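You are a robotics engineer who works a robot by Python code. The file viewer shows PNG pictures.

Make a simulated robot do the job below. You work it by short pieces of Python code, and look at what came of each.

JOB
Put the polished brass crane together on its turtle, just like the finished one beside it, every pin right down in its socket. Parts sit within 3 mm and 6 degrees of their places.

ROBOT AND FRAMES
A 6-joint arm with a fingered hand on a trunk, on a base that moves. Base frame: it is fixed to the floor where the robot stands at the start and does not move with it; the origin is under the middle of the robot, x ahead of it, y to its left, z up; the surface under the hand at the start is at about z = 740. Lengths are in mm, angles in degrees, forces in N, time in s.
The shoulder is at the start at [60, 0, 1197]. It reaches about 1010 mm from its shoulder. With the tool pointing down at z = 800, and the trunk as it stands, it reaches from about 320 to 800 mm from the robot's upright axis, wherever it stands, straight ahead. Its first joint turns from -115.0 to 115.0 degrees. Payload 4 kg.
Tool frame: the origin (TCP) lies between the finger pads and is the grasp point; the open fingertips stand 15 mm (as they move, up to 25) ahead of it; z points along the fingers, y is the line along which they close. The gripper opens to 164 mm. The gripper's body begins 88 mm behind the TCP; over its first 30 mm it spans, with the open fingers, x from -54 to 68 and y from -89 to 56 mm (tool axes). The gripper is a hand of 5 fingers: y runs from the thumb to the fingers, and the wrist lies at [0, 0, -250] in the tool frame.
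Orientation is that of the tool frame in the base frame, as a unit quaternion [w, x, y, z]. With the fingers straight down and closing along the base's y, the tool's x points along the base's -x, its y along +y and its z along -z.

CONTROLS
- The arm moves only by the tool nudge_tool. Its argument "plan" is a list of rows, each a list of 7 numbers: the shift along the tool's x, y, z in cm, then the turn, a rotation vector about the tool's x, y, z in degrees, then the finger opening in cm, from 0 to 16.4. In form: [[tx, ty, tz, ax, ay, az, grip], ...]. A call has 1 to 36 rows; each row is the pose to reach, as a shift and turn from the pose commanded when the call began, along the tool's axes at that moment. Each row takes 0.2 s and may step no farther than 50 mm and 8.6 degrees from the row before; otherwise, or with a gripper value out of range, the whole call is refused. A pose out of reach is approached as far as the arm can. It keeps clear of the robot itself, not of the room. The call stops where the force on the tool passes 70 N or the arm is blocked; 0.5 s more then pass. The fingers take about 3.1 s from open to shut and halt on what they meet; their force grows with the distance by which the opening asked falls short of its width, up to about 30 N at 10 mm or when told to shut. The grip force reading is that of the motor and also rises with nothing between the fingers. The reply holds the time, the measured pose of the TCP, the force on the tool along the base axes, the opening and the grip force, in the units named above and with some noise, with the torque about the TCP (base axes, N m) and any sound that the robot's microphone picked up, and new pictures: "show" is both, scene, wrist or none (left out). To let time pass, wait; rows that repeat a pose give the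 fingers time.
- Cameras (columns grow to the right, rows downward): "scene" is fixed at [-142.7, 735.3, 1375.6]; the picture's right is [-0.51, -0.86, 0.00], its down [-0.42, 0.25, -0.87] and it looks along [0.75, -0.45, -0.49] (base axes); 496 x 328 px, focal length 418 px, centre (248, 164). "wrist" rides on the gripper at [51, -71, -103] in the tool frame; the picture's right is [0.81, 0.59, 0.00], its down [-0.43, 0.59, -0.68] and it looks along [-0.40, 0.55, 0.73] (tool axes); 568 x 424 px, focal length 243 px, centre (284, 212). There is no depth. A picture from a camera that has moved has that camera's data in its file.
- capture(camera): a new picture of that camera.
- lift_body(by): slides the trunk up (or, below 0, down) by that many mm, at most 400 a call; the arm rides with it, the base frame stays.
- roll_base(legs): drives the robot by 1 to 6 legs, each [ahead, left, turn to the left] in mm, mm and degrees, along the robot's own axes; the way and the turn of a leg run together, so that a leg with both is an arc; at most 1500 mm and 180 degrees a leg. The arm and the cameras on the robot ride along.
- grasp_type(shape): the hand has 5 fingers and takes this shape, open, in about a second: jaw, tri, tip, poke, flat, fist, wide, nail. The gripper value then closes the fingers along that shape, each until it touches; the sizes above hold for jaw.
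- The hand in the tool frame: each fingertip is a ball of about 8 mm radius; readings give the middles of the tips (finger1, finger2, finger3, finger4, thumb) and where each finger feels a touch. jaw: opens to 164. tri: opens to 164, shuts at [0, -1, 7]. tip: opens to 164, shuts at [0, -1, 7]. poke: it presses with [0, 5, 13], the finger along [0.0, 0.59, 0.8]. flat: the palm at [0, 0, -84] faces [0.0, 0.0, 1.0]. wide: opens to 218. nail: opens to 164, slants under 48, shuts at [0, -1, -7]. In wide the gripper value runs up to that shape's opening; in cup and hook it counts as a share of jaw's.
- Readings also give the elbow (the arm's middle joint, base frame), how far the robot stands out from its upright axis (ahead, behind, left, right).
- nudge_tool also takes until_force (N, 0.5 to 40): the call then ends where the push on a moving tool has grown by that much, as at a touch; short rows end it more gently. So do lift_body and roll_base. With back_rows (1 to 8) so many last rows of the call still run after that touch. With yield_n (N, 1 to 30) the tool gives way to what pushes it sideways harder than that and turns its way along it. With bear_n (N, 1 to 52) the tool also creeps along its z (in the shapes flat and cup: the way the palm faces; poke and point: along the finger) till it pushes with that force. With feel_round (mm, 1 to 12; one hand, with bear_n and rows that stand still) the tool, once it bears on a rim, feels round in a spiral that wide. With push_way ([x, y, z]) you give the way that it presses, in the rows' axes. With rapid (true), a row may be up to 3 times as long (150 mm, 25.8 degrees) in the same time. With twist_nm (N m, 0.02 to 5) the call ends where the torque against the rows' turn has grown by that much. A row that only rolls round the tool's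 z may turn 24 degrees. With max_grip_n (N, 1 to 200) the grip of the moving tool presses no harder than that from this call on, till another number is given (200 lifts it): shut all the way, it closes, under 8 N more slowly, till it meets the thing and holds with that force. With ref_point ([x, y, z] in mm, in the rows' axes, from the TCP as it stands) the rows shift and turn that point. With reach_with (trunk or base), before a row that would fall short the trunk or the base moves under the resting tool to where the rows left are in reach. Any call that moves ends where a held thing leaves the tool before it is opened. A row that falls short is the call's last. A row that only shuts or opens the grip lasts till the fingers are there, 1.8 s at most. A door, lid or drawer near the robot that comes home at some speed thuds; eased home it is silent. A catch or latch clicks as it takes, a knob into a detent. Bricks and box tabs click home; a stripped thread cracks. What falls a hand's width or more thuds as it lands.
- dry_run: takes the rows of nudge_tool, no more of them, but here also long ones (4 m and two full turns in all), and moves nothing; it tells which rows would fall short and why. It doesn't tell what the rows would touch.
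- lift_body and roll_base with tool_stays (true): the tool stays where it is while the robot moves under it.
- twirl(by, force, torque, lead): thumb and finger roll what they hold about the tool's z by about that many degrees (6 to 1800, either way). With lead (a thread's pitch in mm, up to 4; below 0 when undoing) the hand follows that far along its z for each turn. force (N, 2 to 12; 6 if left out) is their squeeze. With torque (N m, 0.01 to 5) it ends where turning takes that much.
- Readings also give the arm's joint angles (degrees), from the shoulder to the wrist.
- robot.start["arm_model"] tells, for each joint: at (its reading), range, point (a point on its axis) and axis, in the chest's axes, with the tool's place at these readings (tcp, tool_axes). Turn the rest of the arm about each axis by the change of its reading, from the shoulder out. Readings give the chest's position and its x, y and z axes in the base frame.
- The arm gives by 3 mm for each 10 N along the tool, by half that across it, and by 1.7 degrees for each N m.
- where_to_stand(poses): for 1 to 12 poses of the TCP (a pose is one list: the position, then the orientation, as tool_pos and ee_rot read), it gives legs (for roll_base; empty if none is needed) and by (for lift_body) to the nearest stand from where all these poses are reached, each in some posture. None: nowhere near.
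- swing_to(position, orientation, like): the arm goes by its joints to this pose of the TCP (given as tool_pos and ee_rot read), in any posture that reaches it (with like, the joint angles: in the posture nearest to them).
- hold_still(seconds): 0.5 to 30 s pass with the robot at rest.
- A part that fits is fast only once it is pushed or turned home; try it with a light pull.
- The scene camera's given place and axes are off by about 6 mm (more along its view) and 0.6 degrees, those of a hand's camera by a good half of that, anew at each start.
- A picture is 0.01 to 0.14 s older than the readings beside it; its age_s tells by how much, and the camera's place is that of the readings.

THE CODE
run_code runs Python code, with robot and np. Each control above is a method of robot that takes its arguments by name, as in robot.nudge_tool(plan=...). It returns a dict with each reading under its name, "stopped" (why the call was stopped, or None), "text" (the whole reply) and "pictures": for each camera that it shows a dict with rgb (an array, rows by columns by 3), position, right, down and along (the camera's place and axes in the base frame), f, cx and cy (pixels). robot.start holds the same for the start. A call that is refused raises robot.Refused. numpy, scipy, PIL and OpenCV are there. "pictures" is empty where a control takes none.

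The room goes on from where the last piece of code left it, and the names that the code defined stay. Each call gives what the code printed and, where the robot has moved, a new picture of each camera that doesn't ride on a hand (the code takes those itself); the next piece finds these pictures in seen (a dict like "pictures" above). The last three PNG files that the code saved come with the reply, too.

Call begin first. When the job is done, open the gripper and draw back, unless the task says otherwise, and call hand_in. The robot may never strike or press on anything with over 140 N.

Request:
begin()

```text
The code runs in /workdir/runs/start0.
t: 0.0
tool_pos: [518.2, -10.5, 1020.2]
ee_rot: [-0.001, 0.0, 1.0, 0.0]
force: [0.7, 0.3, -0.4]
wrist_torque: [0.04, 0.02, 0.03]
finger_gap: 164.0
grasp_force: 0.1
shape: jaw
fingertips: [[85.0, -28.4, 6.8], [52.6, 73.0, 7.7], [-52.8, 72.7, 6.5], [-85.6, -27.6, 6.5], [-0.3, -89.8, 7.6]]
joint angles: [1.4, 17.0, 0.0, 117.1, 0.0, 45.9, -91.4]
elbow: [201.7, -5.6, 1523.0]
trunk travel left (down, up): [-725.0, 265.0]
robot x, y, heading: [-1.6, 1.7, -0.1]
stands out: [616.0, 308.0, 308.0, 308.0]
chest position: [1.1, 0.4, 1195.8]
chest axes: [[1.0, 0.0, -0.0012], [0.0, 1.0, -0.0008], [0.0012, 0.0008, 1.0]]
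at 0 s; pictures: scene
```

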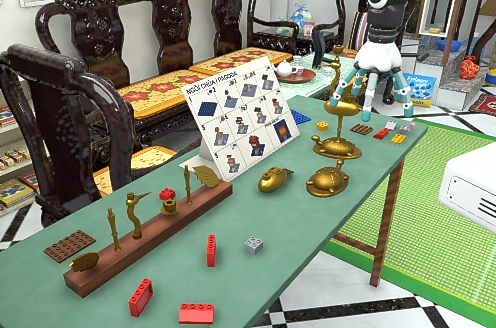

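```python
from PIL import Image
import json
print(robot.start.keys())
print(robot.start['arm_model'])
def sv(p,name,s=2,box=None):
    im=Image.fromarray(np.asarray(p['rgb']).astype(np.uint8))
    if box: im=im.crop(box)
    im=im.resize((int(im.width*s),int(im.height*s)),Image.LANCZOS); im.save(name)
r=robot.capture(camera='scene'); S0=r['pictures']['scene']; sv(S0,'s.png',3)
r=robot.capture(camera='wrist'); W0=r['pictures']['wrist']; sv(W0,'w.png',2)
print(r.keys()); print({k:v for k,v in W0.items() if k!='rgb'}); print({k:v for k,v in S0.items() if k!='rgb'})
```

```text
dict_keys(['stopped', 'text', 't', 'tool_pos', 'ee_rot', 'force', 'wrist_torque', 'finger_gap', 'grasp_force', 'shape', 'fingertips', 'joint angles', 'elbow', 'trunk travel left (down, up)', 'robot x, y, heading', 'stands out', 'chest position', 'chest axes', 'pictures', 'arm_model'])
{'at': [1.36, 16.98, 0.0, 117.06, 0.0, 45.94, -91.36], 'range': [[-112.0, 112.0], [-18.0, 155.0], [0.0, 0.0], [2.0, 147.0], [-164.0, 164.0], [-81.0, 81.0], [-172.0, 172.0]], 'point': [[58.6, -0.9, -99.6], [58.5, -1.0, 0.4], [89.3, -1.8, 101.7], [198.4, -4.6, 326.6], [318.5, -7.4, 264.8], [516.3, -11.9, 73.9], [516.4, -11.9, 3.9]], 'axis': [[0.0012, 0.0008, -1.0], [0.0238, 0.9997, 0.0008], [0.0, 0.0, 0.0], [0.0238, 0.9997, 0.0008], [0.7194, -0.0165, -0.6944], [0.0237, 0.9997, 0.0008], [0.0015, 0.0008, -1.0]], 'slides': [False, False, False, False, False, False, False], 'tcp': [516.6, -11.7, -176.1], 'tool_axes': [[-1.0, 0.0, -0.0015], [0.0, 1.0, 0.0008], [0.0015, 0.0008, -1.0]]}
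dict_keys(['stopped', 'text', 'taken', 'pictures'])
{'position': array([ 467.7,  -82.4, 1123.8]), 'right': array([-8.093e-01,  5.874e-01,  5.000e-04]), 'down': array([0.4334, 0.5966, 0.6756]), 'along': array([ 0.3965,  0.5469, -0.7374]), 'f': 243.4, 'cx': 284.0, 'cy': 212.0, 'age_s': 0.047}
{'position': array([-142.7,  735.3, 1375.6]), 'right': array([-0.5106, -0.8598,  0.    ]), 'down': array([-0.4181,  0.2482, -0.8738]), 'along': array([ 0.7514, -0.4461, -0.4862]), 'f': 417.6, 'cx': 248.0, 'cy': 164.0, 'age_s': 0.087}
at 0 s; pictures: s.png, w.png
```

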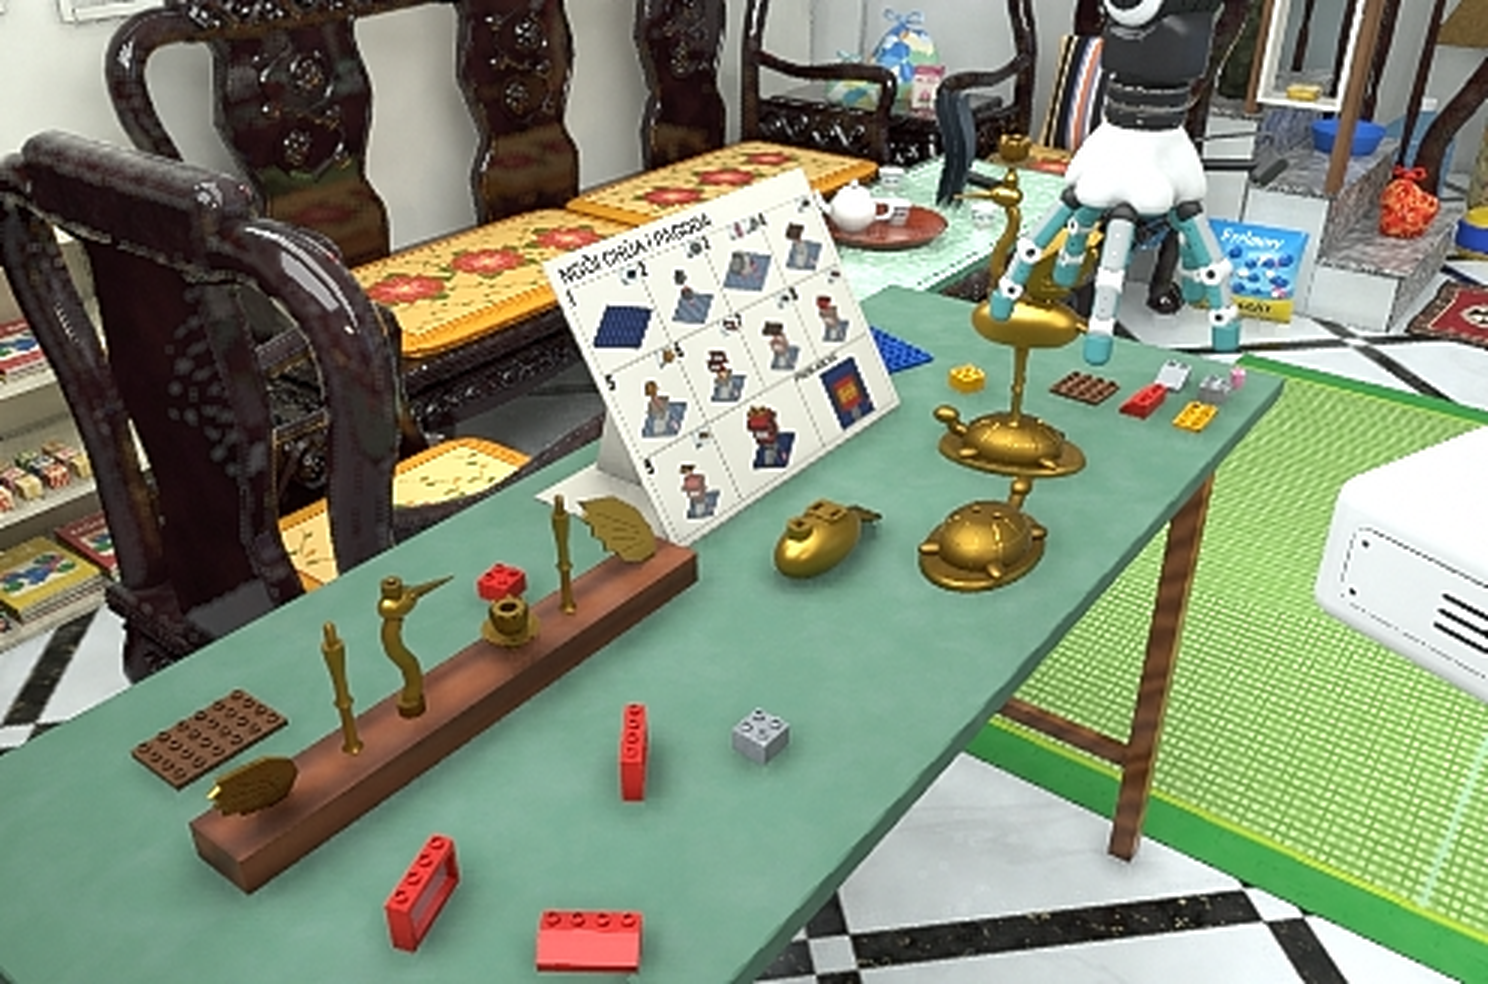

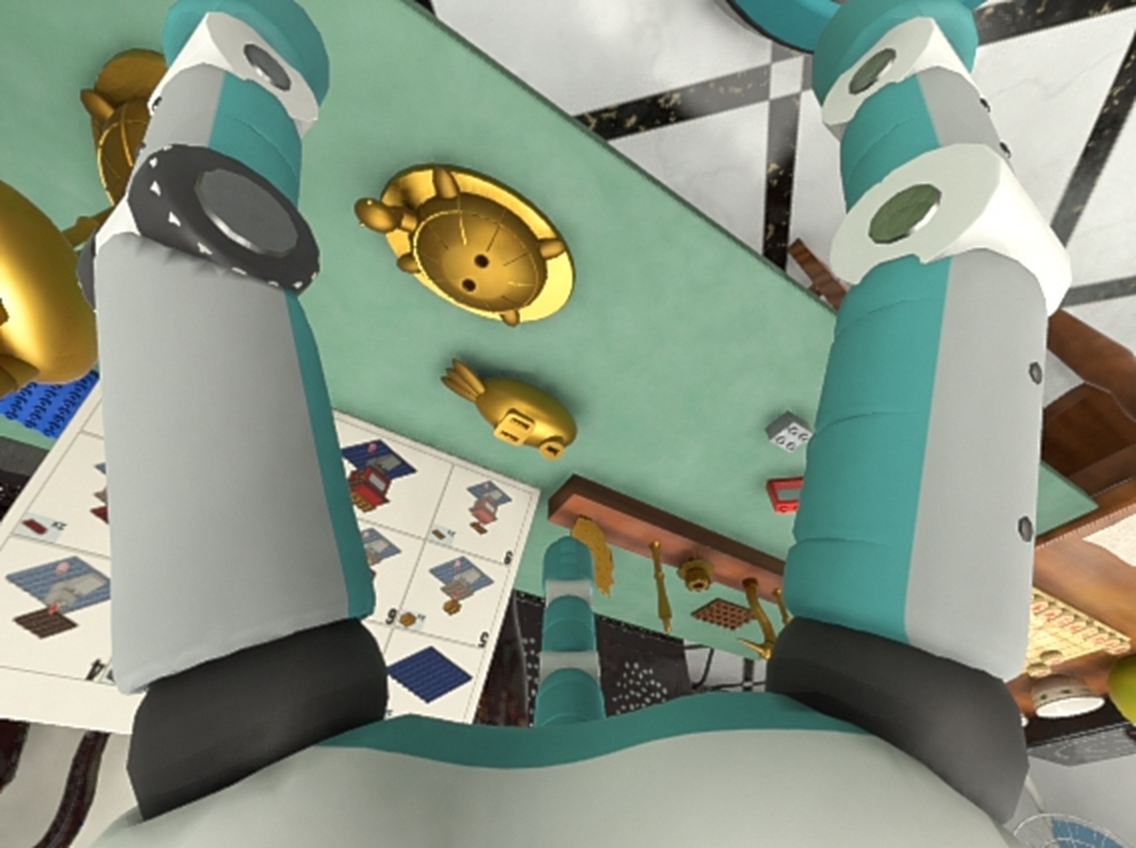

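```python
from scipy.spatial.transform import Rotation as Rot
import cv2
def ray(p,u,v):
    d=np.array(p['along'])+np.array(p['right'])*(u-p['cx'])/p['f']+np.array(p['down'])*(v-p['cy'])/p['f']
    return np.array(p['position'],float), d/np.linalg.norm(d)
def onz(p,u,v,z):
    o,d=ray(p,u,v); return o+d*(z-o[2])/d[2]
def proj(p,X):
    d=np.array(X,float)-np.array(p['position']); z=d@np.array(p['along'])
    return np.array([p['cx']+p['f']*(d@np.array(p['right']))/z, p['cy']+p['f']*(d@np.array(p['down']))/z]).T
def tri(obs):
    A=np.zeros((3,3));b=np.zeros(3)
    for p,u,v in obs:
        o,d=ray(p,u,v);M=np.eye(3)-np.outer(d,d);A+=M;b+=M@o
    X=np.linalg.solve(A,b)
    return X,[np.round(proj(p,X)-[u,v],1) for p,u,v in obs]
np.set_printoptions(precision=2,suppress=True,linewidth=160)
sv(S0,'a.png',7,(290,30,420,210)); sv(S0,'b.png',7,(55,150,245,305)); sv(W0,'c.png',6,(160,60,400,340))
for n,(u,v) in dict(turtle=(985,545),ref=(1012,445),body=(820,550),rack0=(250,892),rack1=(697,580),rack2=(192,850),card0=(675,545),card1=(900,405),c=(1283,382),c2=(895,287)).items():
    print(n,onz(S0,u/3,v/3,740))
print(tri([(S0,1021/3,486/3),(W0,374/2,213/2)]))
print(tri([(S0,697/3,552/3),(W0,575/2,480/2)]))
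print(tri([(S0,559/3,497/3),(W0,667/2,630/2)]))
```

```text
turtle [629.36   5.14 740.  ]
ref [ 779.48 -160.92  740.  ]
body [703.4  147.84 740.  ]
rack0 [537.8  712.19 740.  ]
rack1 [717.63 275.17 740.  ]
rack2 [597.41 738.47 740.  ]
card0 [782.86 263.62 740.  ]
card1 [ 928.07 -116.71  740.  ]
c [ 739.63 -565.17  740.  ]
c2 [1261.54 -357.95  740.  ]
(array([653.07, -61.86, 772.44]), [array([1.1, 0.8]), array([-0.8,  3. ])])
(array([716.74, 269.41, 760.74]), [array([1.8, 2.6]), array([-1.4,  3.6])])
(array([691.88, 413.49, 880.23]), [array([-0.,  0.]), array([-0.,  0.])])
at 0 s; pictures: a.png, b.png, c.png
```

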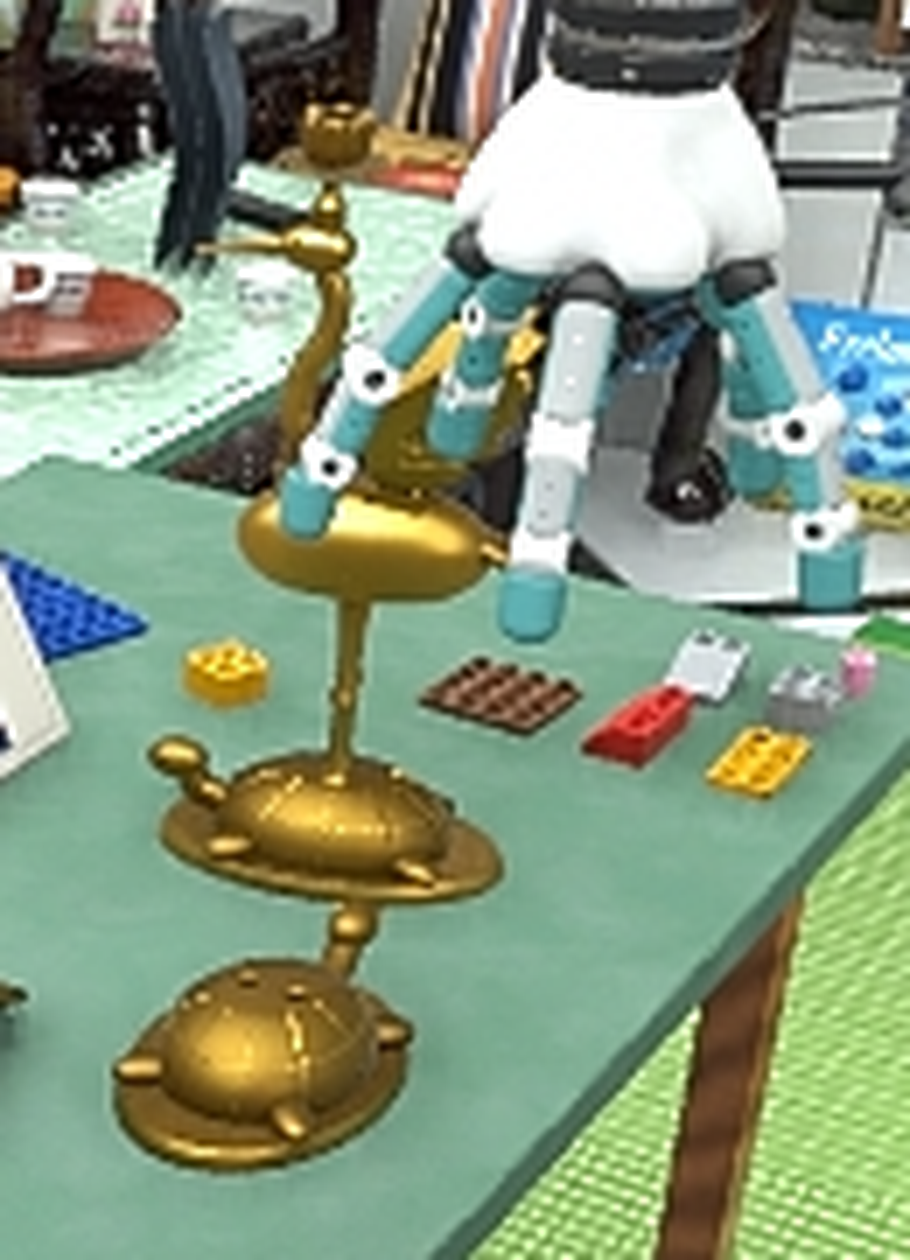

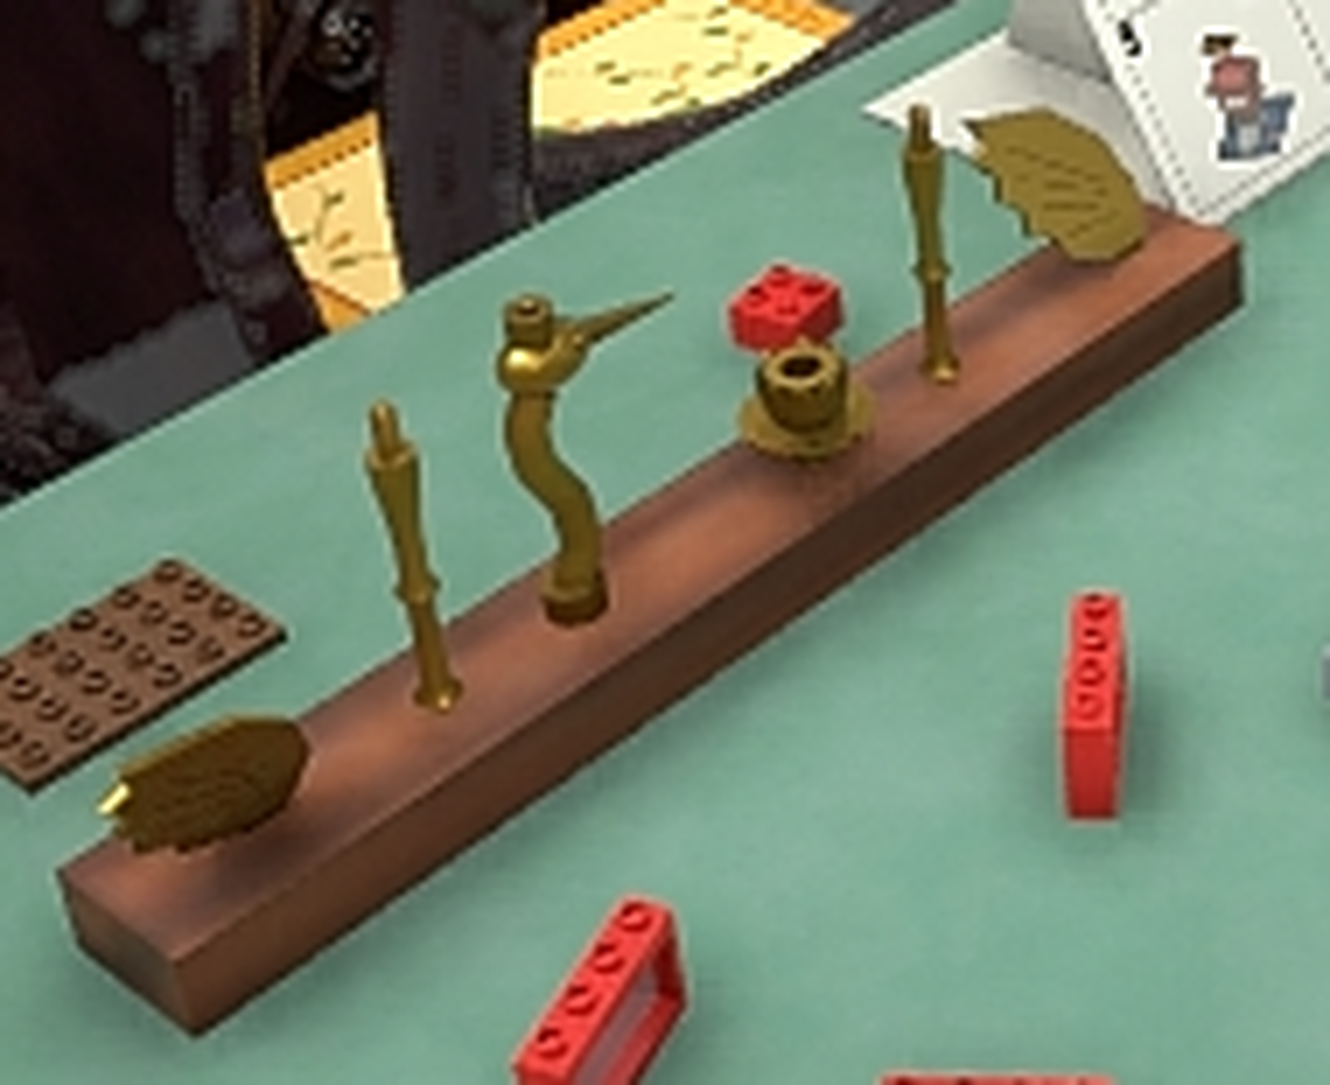

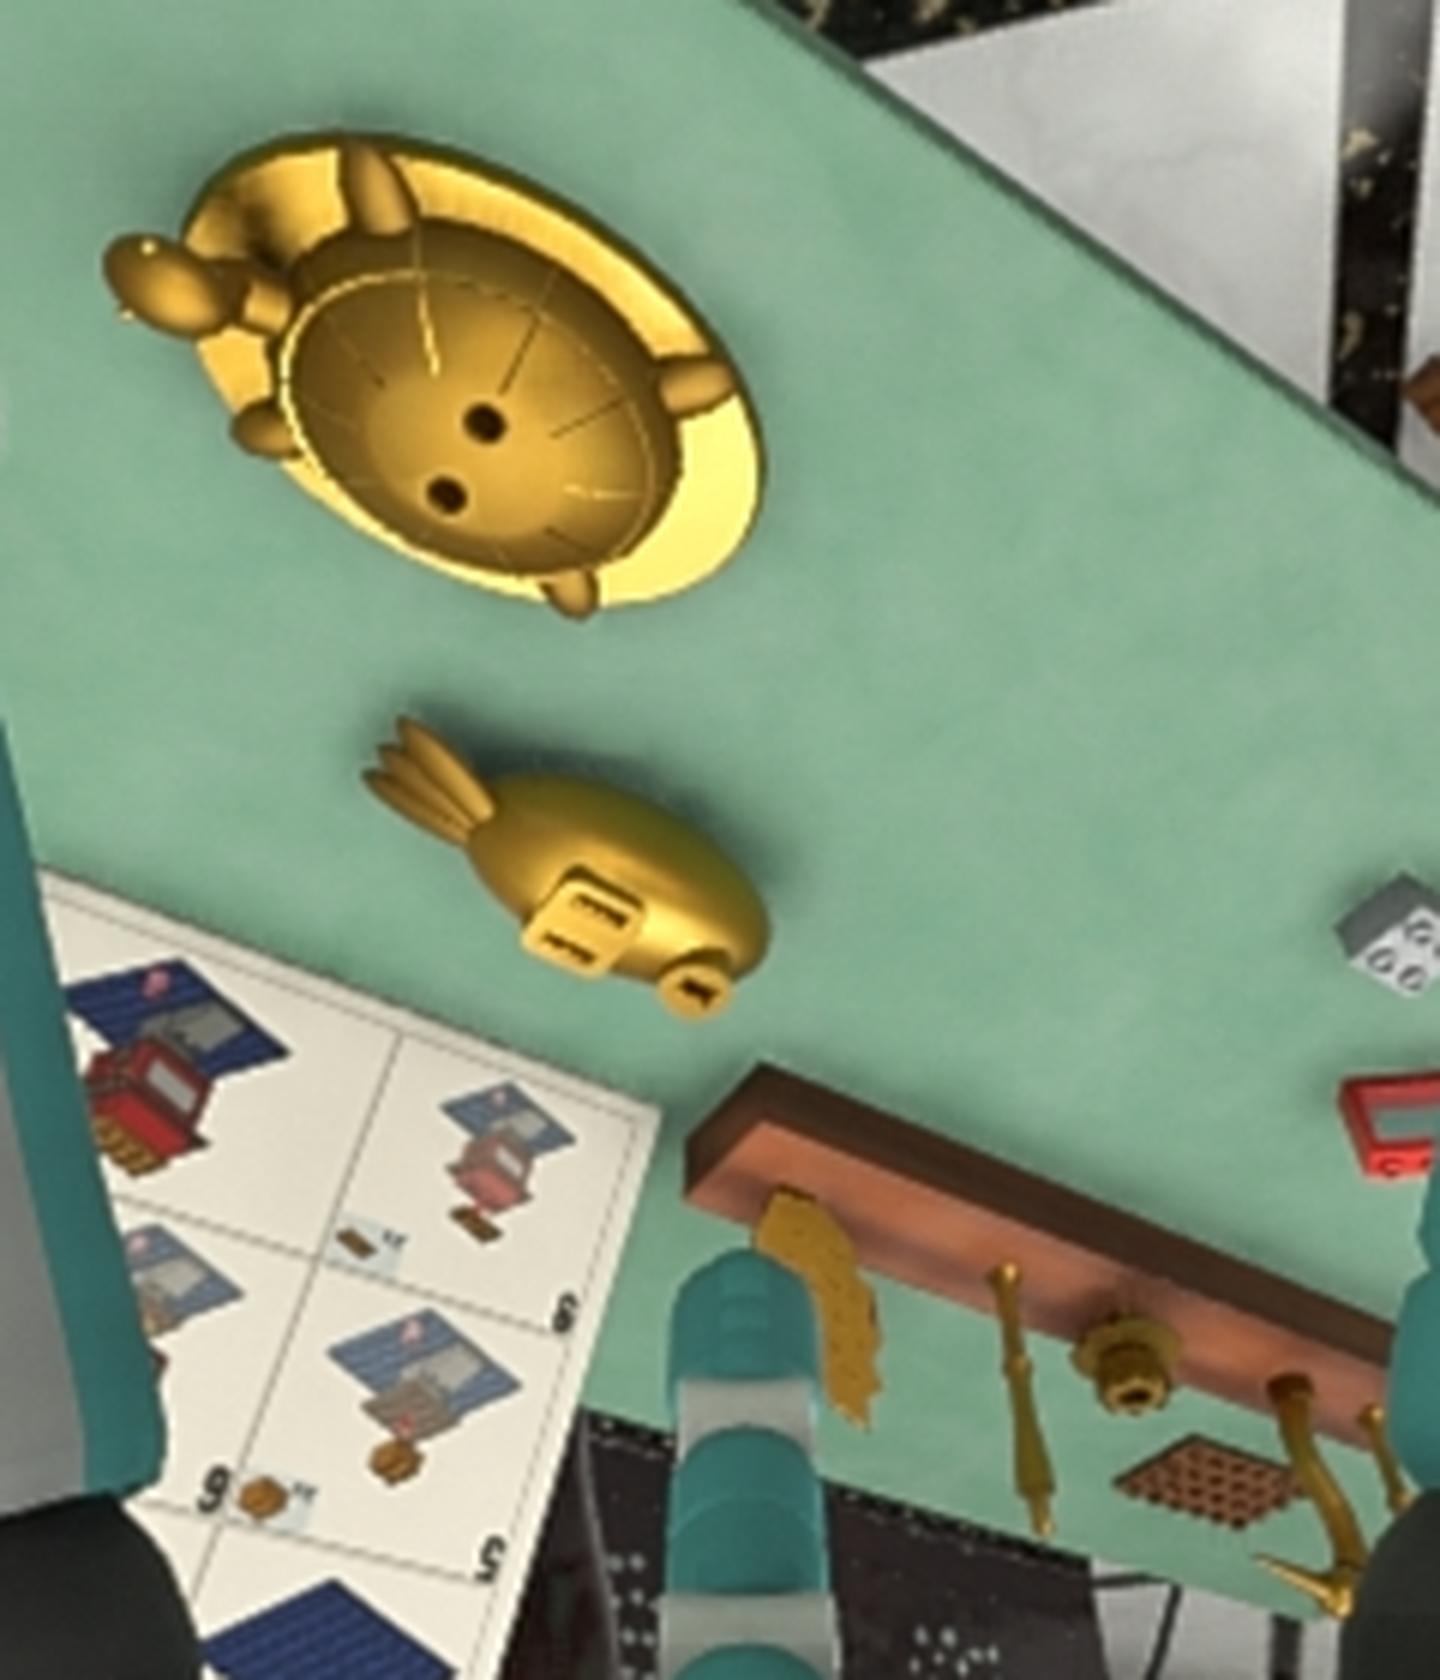

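```python
def q2R(q): return Rot.from_quat([q[1],q[2],q[3],q[0]]).as_matrix()
def R2q(R):
    q=Rot.from_matrix(R).as_quat(); return [float(q[3]),float(q[0]),float(q[1]),float(q[2])]
L={}
def upd(r):
    if 'tool_pos' in r:
        L['r']=r; L['p']=np.array(r['tool_pos'],float); L['R']=q2R(r['ee_rot'])
    return r
for i in range(5):
    r=upd(robot.hold_still(seconds=0.5)); print(r['tool_pos'],r['ee_rot'],r['force'],r['robot x, y, heading'],r['t'])
print(r['text'])
for sh in ['tri','tip','wide']:
    r=upd(robot.grasp_type(shape=sh)); print(sh,r['fingertips'],r['finger_gap'])
    sv(robot.capture(camera='wrist')['pictures']['wrist'],sh+'.png',1.5)
print(onz(S0,740/3,984/3,740),onz(S0,1000/3,712/3,740))
o,d=ray(S0,1015/3,137/3); 
for t in range(1150,1400,50): print(o+d*t)
```

```text
[520.7, -10.1, 1019.1] [-0.001, 0.0, 1.0, 0.0] [0.3, -0.3, 0.4] [-1.6, 1.7, -0.1] 0.5
[520.7, -10.1, 1019.0] [-0.001, 0.0, 1.0, 0.0] [-0.8, -0.8, 0.2] [-1.6, 1.7, -0.1] 1.0
[520.7, -10.1, 1019.1] [-0.001, 0.0, 1.0, 0.0] [-0.6, -0.8, -0.3] [-1.6, 1.7, -0.1] 1.5
[520.7, -10.1, 1019.0] [-0.001, 0.0, 1.0, 0.0] [0.0, 0.5, 0.3] [-1.6, 1.7, -0.1] 2.0
[520.7, -10.1, 1019.1] [-0.001, 0.0, 1.0, 0.0] [-0.7, 0.2, 0.7] [-1.6, 1.7, -0.1] 2.5
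t: 2.5
tool_pos: [520.7, -10.1, 1019.1]
ee_rot: [-0.001, 0.0, 1.0, 0.0]
force: [-0.7, 0.2, 0.7]
mean force: [0.03, 0.25, 0.38]
wrist_torque: [0.02, 0.01, 0.0]
finger_gap: 164.0
grasp_force: 0.0
shape: jaw
fingertips: [[85.0, -28.4, 6.8], [52.6, 73.0, 7.7], [-52.8, 72.7, 6.5], [-85.6, -27.6, 6.5], [-0.3, -89.8, 7.6]]
joint angles: [1.3, 17.1, 0.0, 116.9, -0.1, 46.1, -91.3]
elbow: [201.3, -1.9, 1522.6]
trunk travel left (down, up): [-725.0, 265.0]
robot x, y, heading: [-1.6, 1.7, -0.1]
stands out: [616.0, 308.0, 308.0, 308.0]
chest position: [1.1, 0.4, 1195.8]
chest axes: [[1.0, 0.0, -0.0012], [0.0, 1.0, -0.0008], [0.0012, 0.0008, 1.0]]
tri [[112.3, -36.2, -9.9], [52.6, 73.0, 7.7], [-52.8, 72.7, 6.5], [-111.7, -36.2, -9.6], [-0.3, -89.8, 7.6]] 164.0
tip [[112.9, -36.1, -10.4], [52.6, 73.0, 7.7], [-52.8, 72.7, 6.5], [-113.1, -36.3, -10.9], [-0.3, -89.8, 7.6]] 163.9
wide [[112.4, -35.6, -10.8], [69.3, 95.3, -11.2], [-68.5, 95.3, -10.7], [-112.4, -35.6, -11.1], [-0.3, -116.9, -12.6]] 217.7
[308.57 470.22 740.  ] [427.31 160.75 740.  ]
[ 679.94  -25.59 1117.14]
[ 715.71  -58.68 1105.91]
[ 751.48  -91.76 1094.67]
[ 787.24 -124.84 1083.43]
[ 823.01 -157.92 1072.19]
at 5 s; pictures: scene, tri.png, tip.png, wide.png
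```

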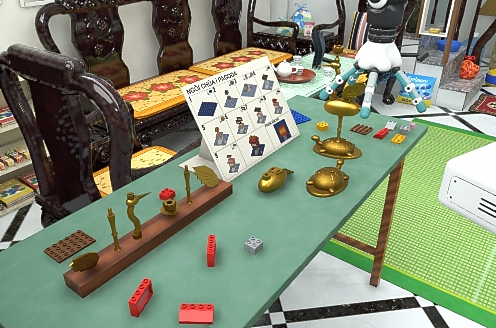

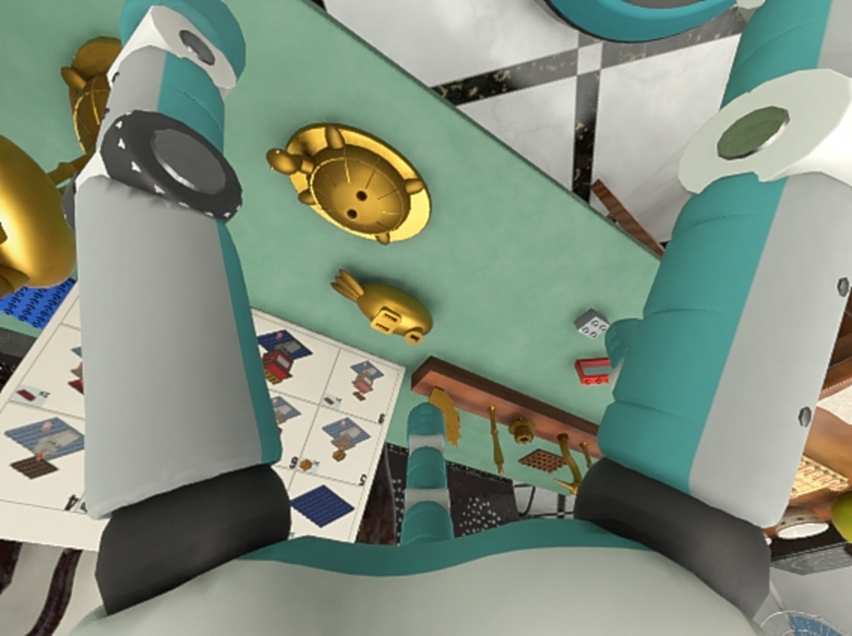

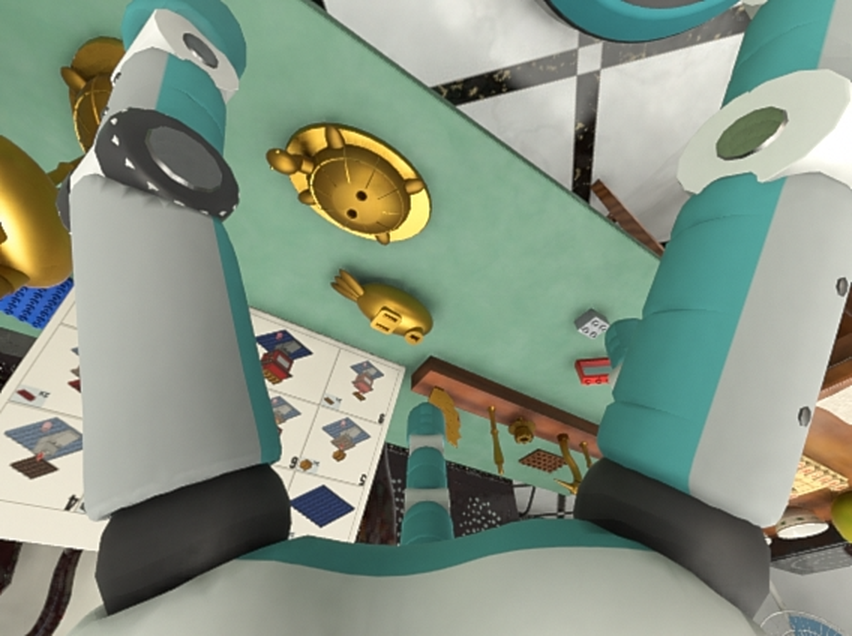

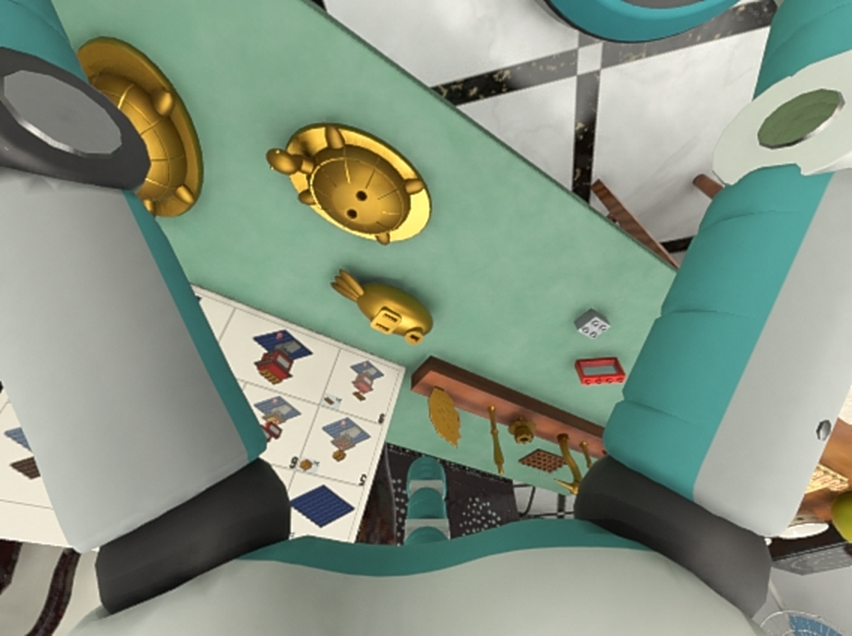

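```python
R0=np.diag([-1.,1,-1])
def Rz(a): return Rot.from_euler('z',a,degrees=True).as_matrix()
def RV(v): return Rot.from_rotvec(np.radians(np.array(v,float))).as_matrix()
def Rd(psi): return Rz(psi)@R0
G={'g':16.4}
def rows_to(p,R,g=None,step=25,astep=5,p0=None,Rs=None):
    p0=L['p'] if p0 is None else p0; Rs=L['R'] if Rs is None else Rs
    d=Rs.T@(np.array(p,float)-p0); rv=np.degrees(Rot.from_matrix(Rs.T@R).as_rotvec())
    n=int(max(1,np.ceil(np.linalg.norm(d)/step),np.ceil(np.linalg.norm(rv)/astep)))
    g=G['g'] if g is None else g
    return [[*(d*k/n/10).tolist(),*(rv*k/n).tolist(),float(g)] for k in range(1,n+1)]
def st(r=None):
    r=r or L['r']
    print('pos',r['tool_pos'],'tilt',np.round(L['R'][:,2],3),'psi',round(float(np.degrees(np.arctan2(-L['R'][0,1],L['R'][1,1]))),1),'F',r.get('mean force',r['force']),'gap',r['finger_gap'],'gf',r['grasp_force'],'stop',r['stopped'])
def goto(p,R=None,g=None,step=25,astep=5,fix=True,**kw):
    R=L['R'] if R is None else R
    if g is not None: G['g']=g
    for it in range(6):
        rows=rows_to(p,R,step=step,astep=astep)
        r=upd(robot.nudge_tool(plan=rows[:36],show='none',**kw))
        if r['stopped']: print('STOP',r['stopped']); return r
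        if len(rows)<=36: break
    if fix:
        e=np.linalg.norm(L['p']-p); a=np.degrees(Rot.from_matrix(L['R'].T@R).magnitude())
        if e>6: print('ERR',e,a)
        elif e>0.4 or a>0.25: r=upd(robot.nudge_tool(plan=rows_to(p,R),show='none',**kw))
    return r
PICS={}
def cap(name=None,cam='wrist'):
    p=dict(robot.capture(camera=cam)['pictures'][cam]); p['tp']=L['p'].copy(); p['tR']=L['R'].copy()
    if name: PICS[name]=p
    return p
G['g']=21.7
goto([500,0,1100],Rd(0)); st()
r=upd(robot.roll_base(legs=[[62,165,0]])); print(r['text'])
p=cap('a0'); sv(p,'w.png',2)
Rcam=np.array([p['right'],p['down'],p['along']]).T
print(L['R'].T@Rcam, L['R'].T@(p['position']-L['p']))
```

```text
pos [499.9, 1.5, 1098.9] tilt [-0.  0. -1.] psi -0.0 F [0.2, -0.7, 0.1] gap 217.1 gf 0.0 stop None
t: 9.6
tool_pos: [563.2, 158.9, 1100.0]
ee_rot: [-0.001, 0.001, 1.0, 0.0]
force: [1.6, 0.2, -0.5]
wrist_torque: [0.01, 0.0, -0.02]
finger_gap: 217.1
grasp_force: 0.1
shape: wide
fingertips: [[112.4, -35.6, -10.8], [69.3, 95.3, -11.2], [-68.5, 95.3, -10.7], [-112.4, -35.6, -11.1], [-0.3, -116.9, -12.6]]
joint angles: [0.0, 7.0, 0.0, 116.7, -0.1, 56.4, -90.0]
elbow: [208.2, 158.2, 1541.1]
trunk travel left (down, up): [-725.0, 265.0]
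robot x, y, heading: [64.0, 159.3, -0.1]
stands out: [626.0, 344.0, 321.0, 321.0]
chest position: [63.0, 159.3, 1196.5]
chest axes: [[1.0, -0.0016, -0.0012], [0.0016, 1.0, -0.0012], [0.0012, 0.0012, 1.0]]
[[ 0.81 -0.43 -0.4 ]
 [ 0.59  0.6   0.55]
 [ 0.   -0.68  0.74]] [  51.96  -72.1  -103.9 ]
at 10 s; pictures: scene, w.png
```

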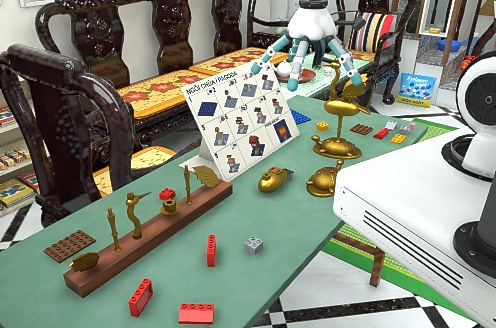

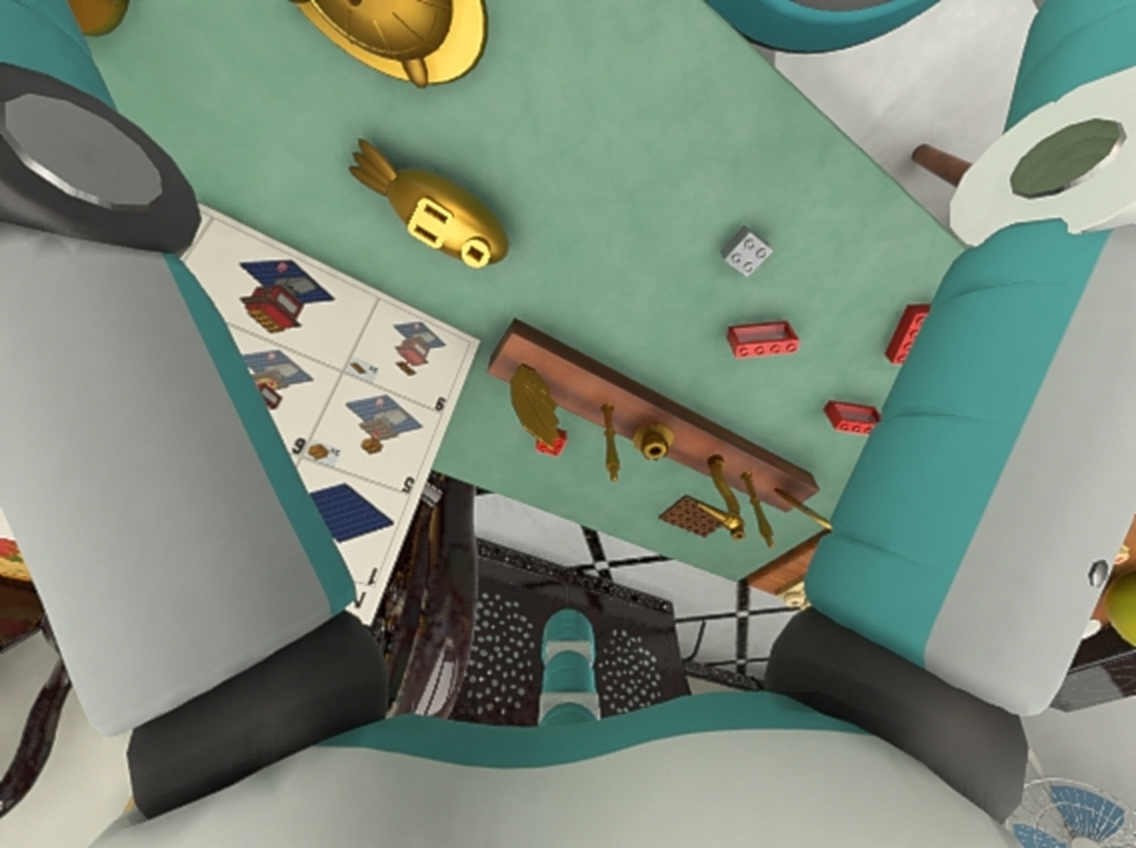

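```python
S1=seen['scene']; 
Sx=dict(S1); Sx['position']=np.array(S1['position'])-np.array([65.6,157.6,0])
print(tri([(S0,1350/3,478/3),(Sx,340,172)]))
sv(S1,'s.png',3)
```

```text
(array([ 171.65,  198.98, 1076.95]), [array([0.3, 2.3]), array([-0.3, -2.4])])
at 10 s; pictures: s.png
```

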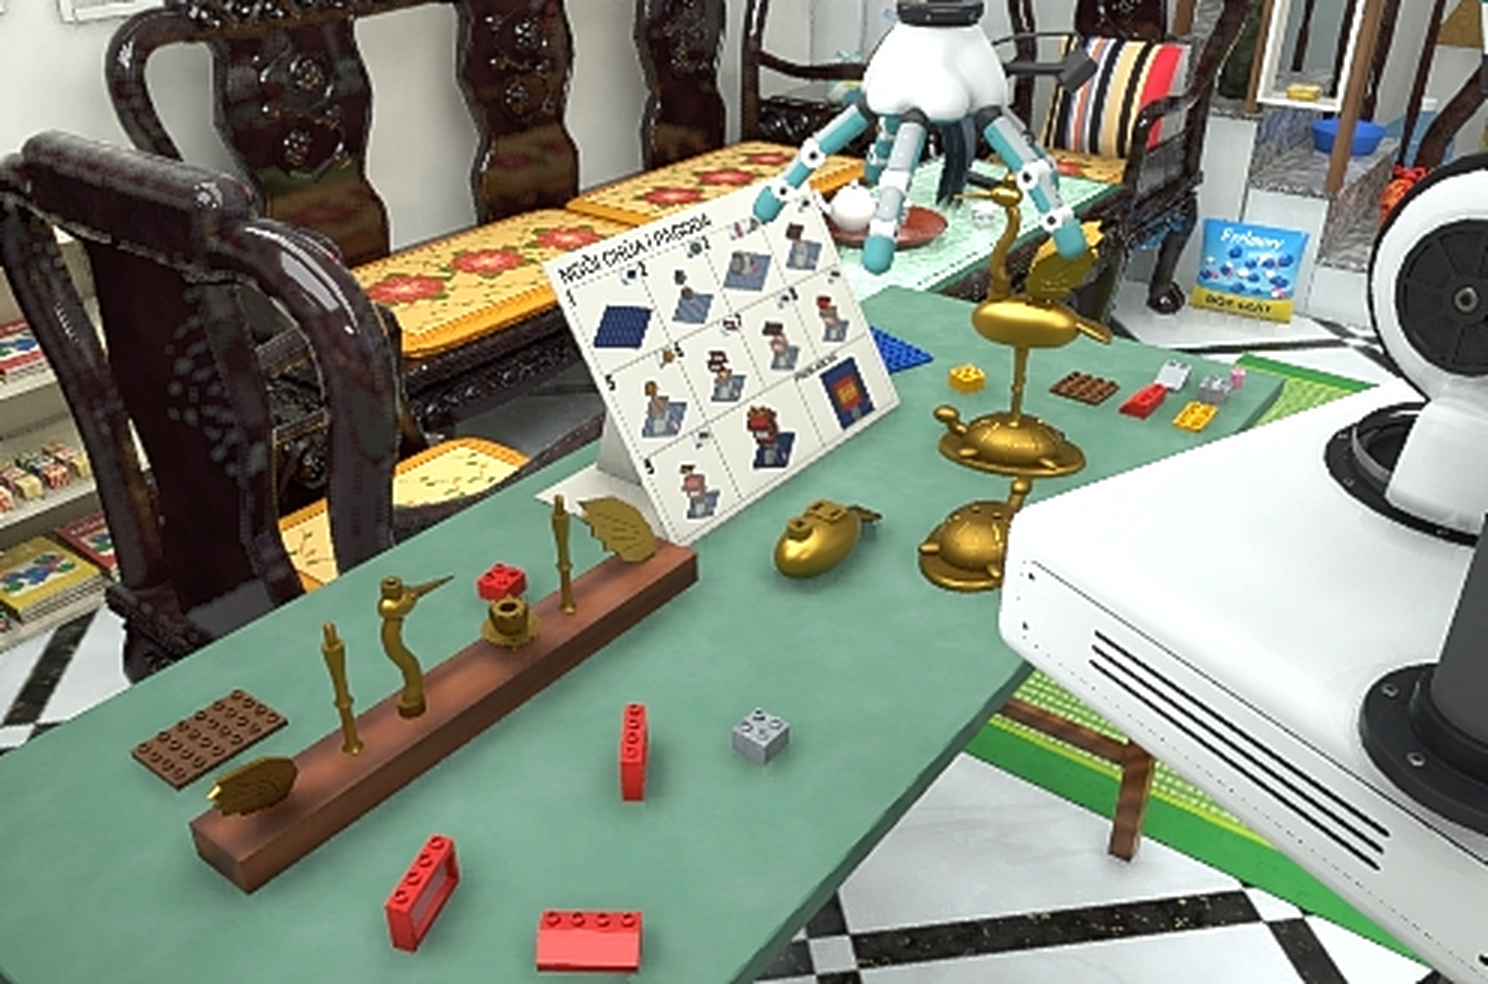

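```python
r=upd(robot.roll_base(legs=[[0,0,35]])); st(); print(r['robot x, y, heading'],r['stands out'])
p=cap('a1'); sv(p,'w.png',2)
RTC=L['R'].T@np.array([p['right'],p['down'],p['along']]).T; TTC=L['R'].T@(p['position']-L['p']); print(RTC,TTC)
```

```text
pos [475.6, 441.8, 1099.1] tilt [-0. -0. -1.] psi 34.4 F [0.5, 0.0, -0.4] gap 217.1 gf 0.1 stop None
[57.8, 157.7, 34.4] [626.0, 352.0, 308.0, 308.0]
[[ 0.81 -0.43 -0.4 ]
 [ 0.59  0.6   0.55]
 [ 0.   -0.68  0.74]] [  52.24  -69.5  -104.91]
at 12 s; pictures: scene, w.png
```

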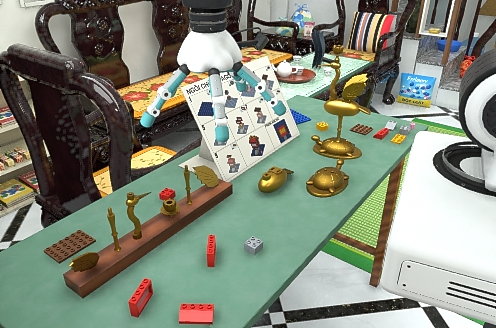

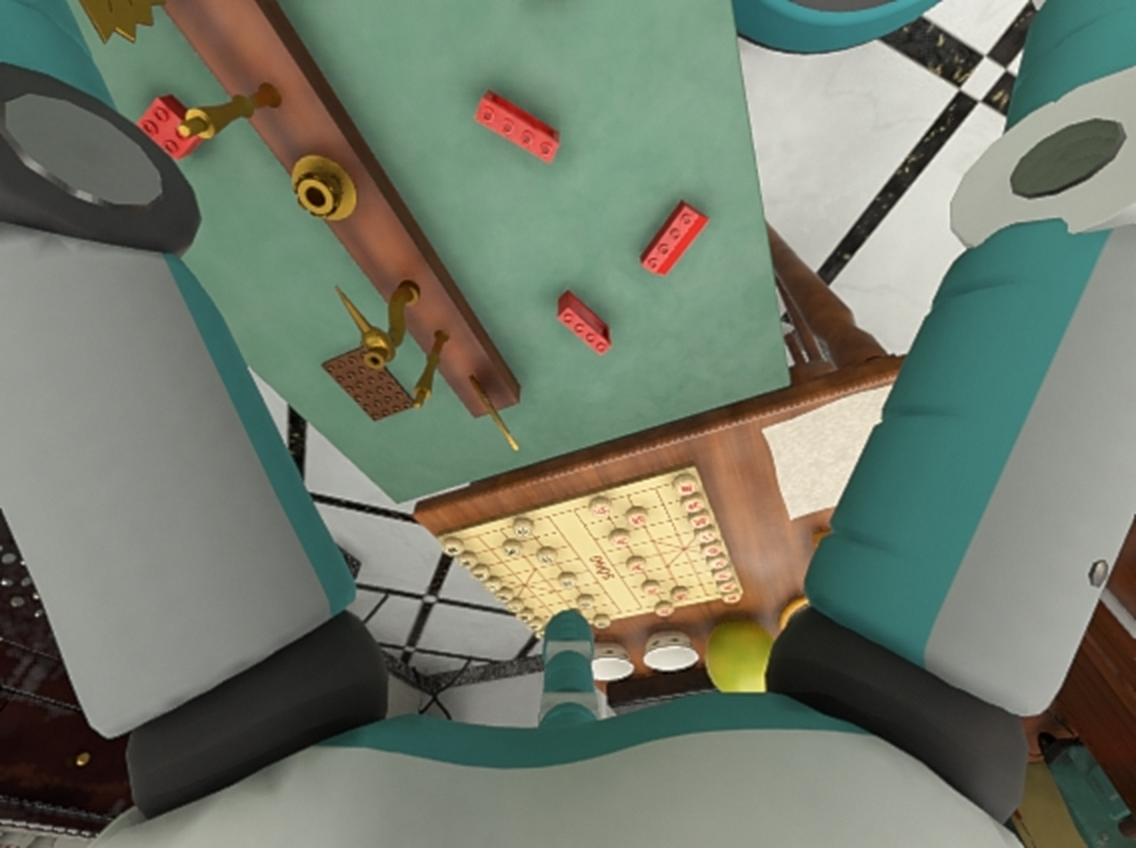

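```python
for i in range(8):
    r=upd(robot.nudge_tool(plan=[[0,0,(-1 if i%2==0 else 1),0,0,0,21.7]]*2,show='wrist'))
    p=r['pictures']['wrist']; p2=cap()
    Rc=np.array([p['right'],p['down'],p['along']]).T
    print(r['tool_pos'],p['position'],p2['position'],L['R'].T@(p['position']-L['p']),np.array(p['along'])*100,r['ee_rot'],r['joint angles'],r['chest position'])
```

```text
[475.0, 441.3, 1109.0] [ 473.3  355.3 1212.6] [ 473.3  355.3 1212.6] [  49.97  -70.26 -103.44] [  1.97  67.6  -73.67] [0.0, -0.295, 0.955, -0.001] [0.0, 6.2, 0.0, 116.1, -0.1, 57.6, -89.9] [62.4, 160.4, 1196.9]
[475.0, 441.8, 1098.1] [ 471.6  352.6 1203. ] [ 471.6  352.6 1203. ] [  53.38  -71.88 -104.67] [  1.84  67.53 -73.74] [-0.001, -0.295, 0.955, -0.001] [0.0, 7.1, 0.0, 116.8, -0.1, 56.2, -90.0] [62.5, 160.5, 1196.9]
[473.5, 439.9, 1109.1] [ 471.8  352.5 1212.2] [ 471.8  352.5 1212.2] [  50.95  -71.35 -102.88] [  1.82  67.46 -73.79] [-0.001, -0.295, 0.955, -0.001] [0.0, 6.1, 0.0, 116.4, -0.1, 57.6, -90.0] [62.5, 160.5, 1196.9]
[475.6, 440.8, 1099.2] [ 470.7  353.1 1202.6] [ 470.7  353.1 1202.6] [  53.77  -69.79 -103.17] [  1.95  67.56 -73.7 ] [-0.001, -0.295, 0.955, -0.001] [0.0, 6.9, 0.0, 117.0, -0.1, 56.2, -90.0] [62.5, 160.4, 1196.9]
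[473.6, 441.1, 1109.1] [ 471.6  353.8 1213.7] [ 471.6  353.8 1213.7] [  51.15  -71.1  -104.38] [  1.91  67.64 -73.63] [-0.001, -0.295, 0.955, -0.001] [-0.1, 6.1, 0.0, 116.3, -0.1, 57.7, -89.9] [62.4, 160.4, 1196.9]
[473.6, 440.9, 1098.4] [ 471.9  355.3 1203. ] [ 471.9  355.3 1203. ] [  49.94  -69.87 -104.38] [  1.94  67.58 -73.67] [-0.001, -0.295, 0.955, -0.001] [-0.1, 7.0, 0.0, 116.9, -0.1, 56.2, -89.9] [62.5, 160.4, 1196.9]
[474.5, 441.6, 1109.0] [ 471.6  354.5 1213.4] [ 471.6  354.5 1213.4] [  51.78  -70.43 -104.18] [  1.83  67.53 -73.73] [-0.001, -0.295, 0.955, -0.001] [0.0, 6.2, 0.0, 116.2, -0.1, 57.6, -89.9] [62.6, 160.5, 1196.9]
[474.8, 441.9, 1099.6] [ 471.5  355.4 1203.3] [ 471.5  355.4 1203.3] [  51.73  -69.74 -103.48] [  1.84  67.3  -73.94] [-0.001, -0.295, 0.956, -0.001] [-0.1, 7.0, 0.0, 116.7, -0.1, 56.4, -89.8] [62.7, 160.6, 1196.9]
at 17 s; pictures: scene
```

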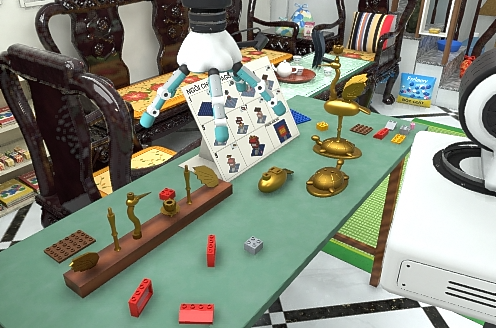

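```python
TTC=np.array([51.3,-70.7,-103.4])
rr=np.array([0.8090,0.5878,0]); al=np.array([-0.3975,0.5471,0.7367]); al/=np.linalg.norm(al); rr-=al*(rr@al); rr/=np.linalg.norm(rr)
RTC=np.array([rr,np.cross(al,rr),al]).T; print(RTC)
C={'p':np.array([474.6,441.4,1098.9]),'R':Rd(34.35),'n':6}
def meas_update(r,gain=None):
    C['n']=min(C['n']+1,12); k=1/C['n'] if gain is None else gain
    C['p']=C['p']+k*(L['p']-C['p'])
    C['R']=RV(k*np.degrees(Rot.from_matrix(L['R']@C['R'].T).as_rotvec()))@C['R']
def run_rows(rows,free=True,**kw):
    r=upd(robot.nudge_tool(plan=rows,show='none',**kw))
    last=np.array(rows[-1]); pn=C['p']+C['R']@(last[:3]*10); Rn=C['R']@RV(last[3:6])
    if r['stopped'] or np.linalg.norm(pn-L['p'])>8 or any(k in kw for k in('bear_n','yield_n','feel_round')):
        print('  [resync]',r['stopped'],L['p']-pn)
        C['p']=L['p'].copy(); C['R']=L['R'].copy(); C['n']=1
    else:
        C['p']=pn; C['R']=Rn
        if free: meas_update(r)
    return r
def goto(p,R=None,g=None,step=25,astep=5,free=True,**kw):
    R=C['R'] if R is None else R
    if g is not None: G['g']=g
    p=np.array(p,float)
    for it in range(6):
        rows=rows_to(p,R,step=step,astep=astep,p0=C['p'],Rs=C['R'])
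        n0=len(rows); r=run_rows(rows[:36],free=free,**kw)
        if r['stopped'] or n0<=36 or C['n']==1: break
    return r
def rel(d,**kw): return goto(C['p']+np.array(d,float),**kw)
def cap(name=None,cam='wrist'):
    p=dict(robot.capture(camera=cam)['pictures'][cam]); p['tp']=L['p'].copy(); p['tR']=L['R'].copy(); p['cp']=C['p'].copy(); p['cR']=C['R'].copy(); p['r']=L['r']
    if name: PICS[name]=p
    return p
def lookpose(T,R,d,uv=(284,170)):
    v=np.array([(uv[0]-284)/243.4,(uv[1]-212)/243.4,1]); v/=np.linalg.norm(v)
    return np.array(T,float)-R@(RTC@v*d)-R@TTC
def dry(p,R):
    d=C['R'].T@(np.array(p,float)-C['p']); rv=np.degrees(Rot.from_matrix(C['R'].T@R).as_rotvec())
    return robot.dry_run(plan=[[*(d/10).tolist(),*rv.tolist(),G['g']]])['text']
print(dry([560,-20,1130],Rd(-87)))
goto([560,200,1150],Rd(-30)); goto([570,-20,1130],Rd(-87)); st(); print(L['r']['joint angles'])
p=cap('r0'); sv(p,'w.png',2.5)
```

```text
[[ 0.81 -0.43 -0.4 ]
 [ 0.59  0.6   0.55]
 [-0.   -0.68  0.74]]
every row is in reach
fingertips at the last pose, as now bent (base frame): [[519.0, 90.0, 1143.0], [652.0, 55.0, 1143.0], [659.0, -83.0, 1143.0], [531.0, -133.0, 1143.0], [444.0, -26.0, 1145.0]]
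pos [568.8, -19.4, 1130.1] tilt [ 0. -0. -1.] psi -86.8 F [-0.4, 0.3, -0.5] gap 217.1 gf 0.1 stop None
[59.2, 14.3, 0.0, 102.6, 0.0, 63.0, -28.1]
at 24 s; pictures: scene, w.png
```

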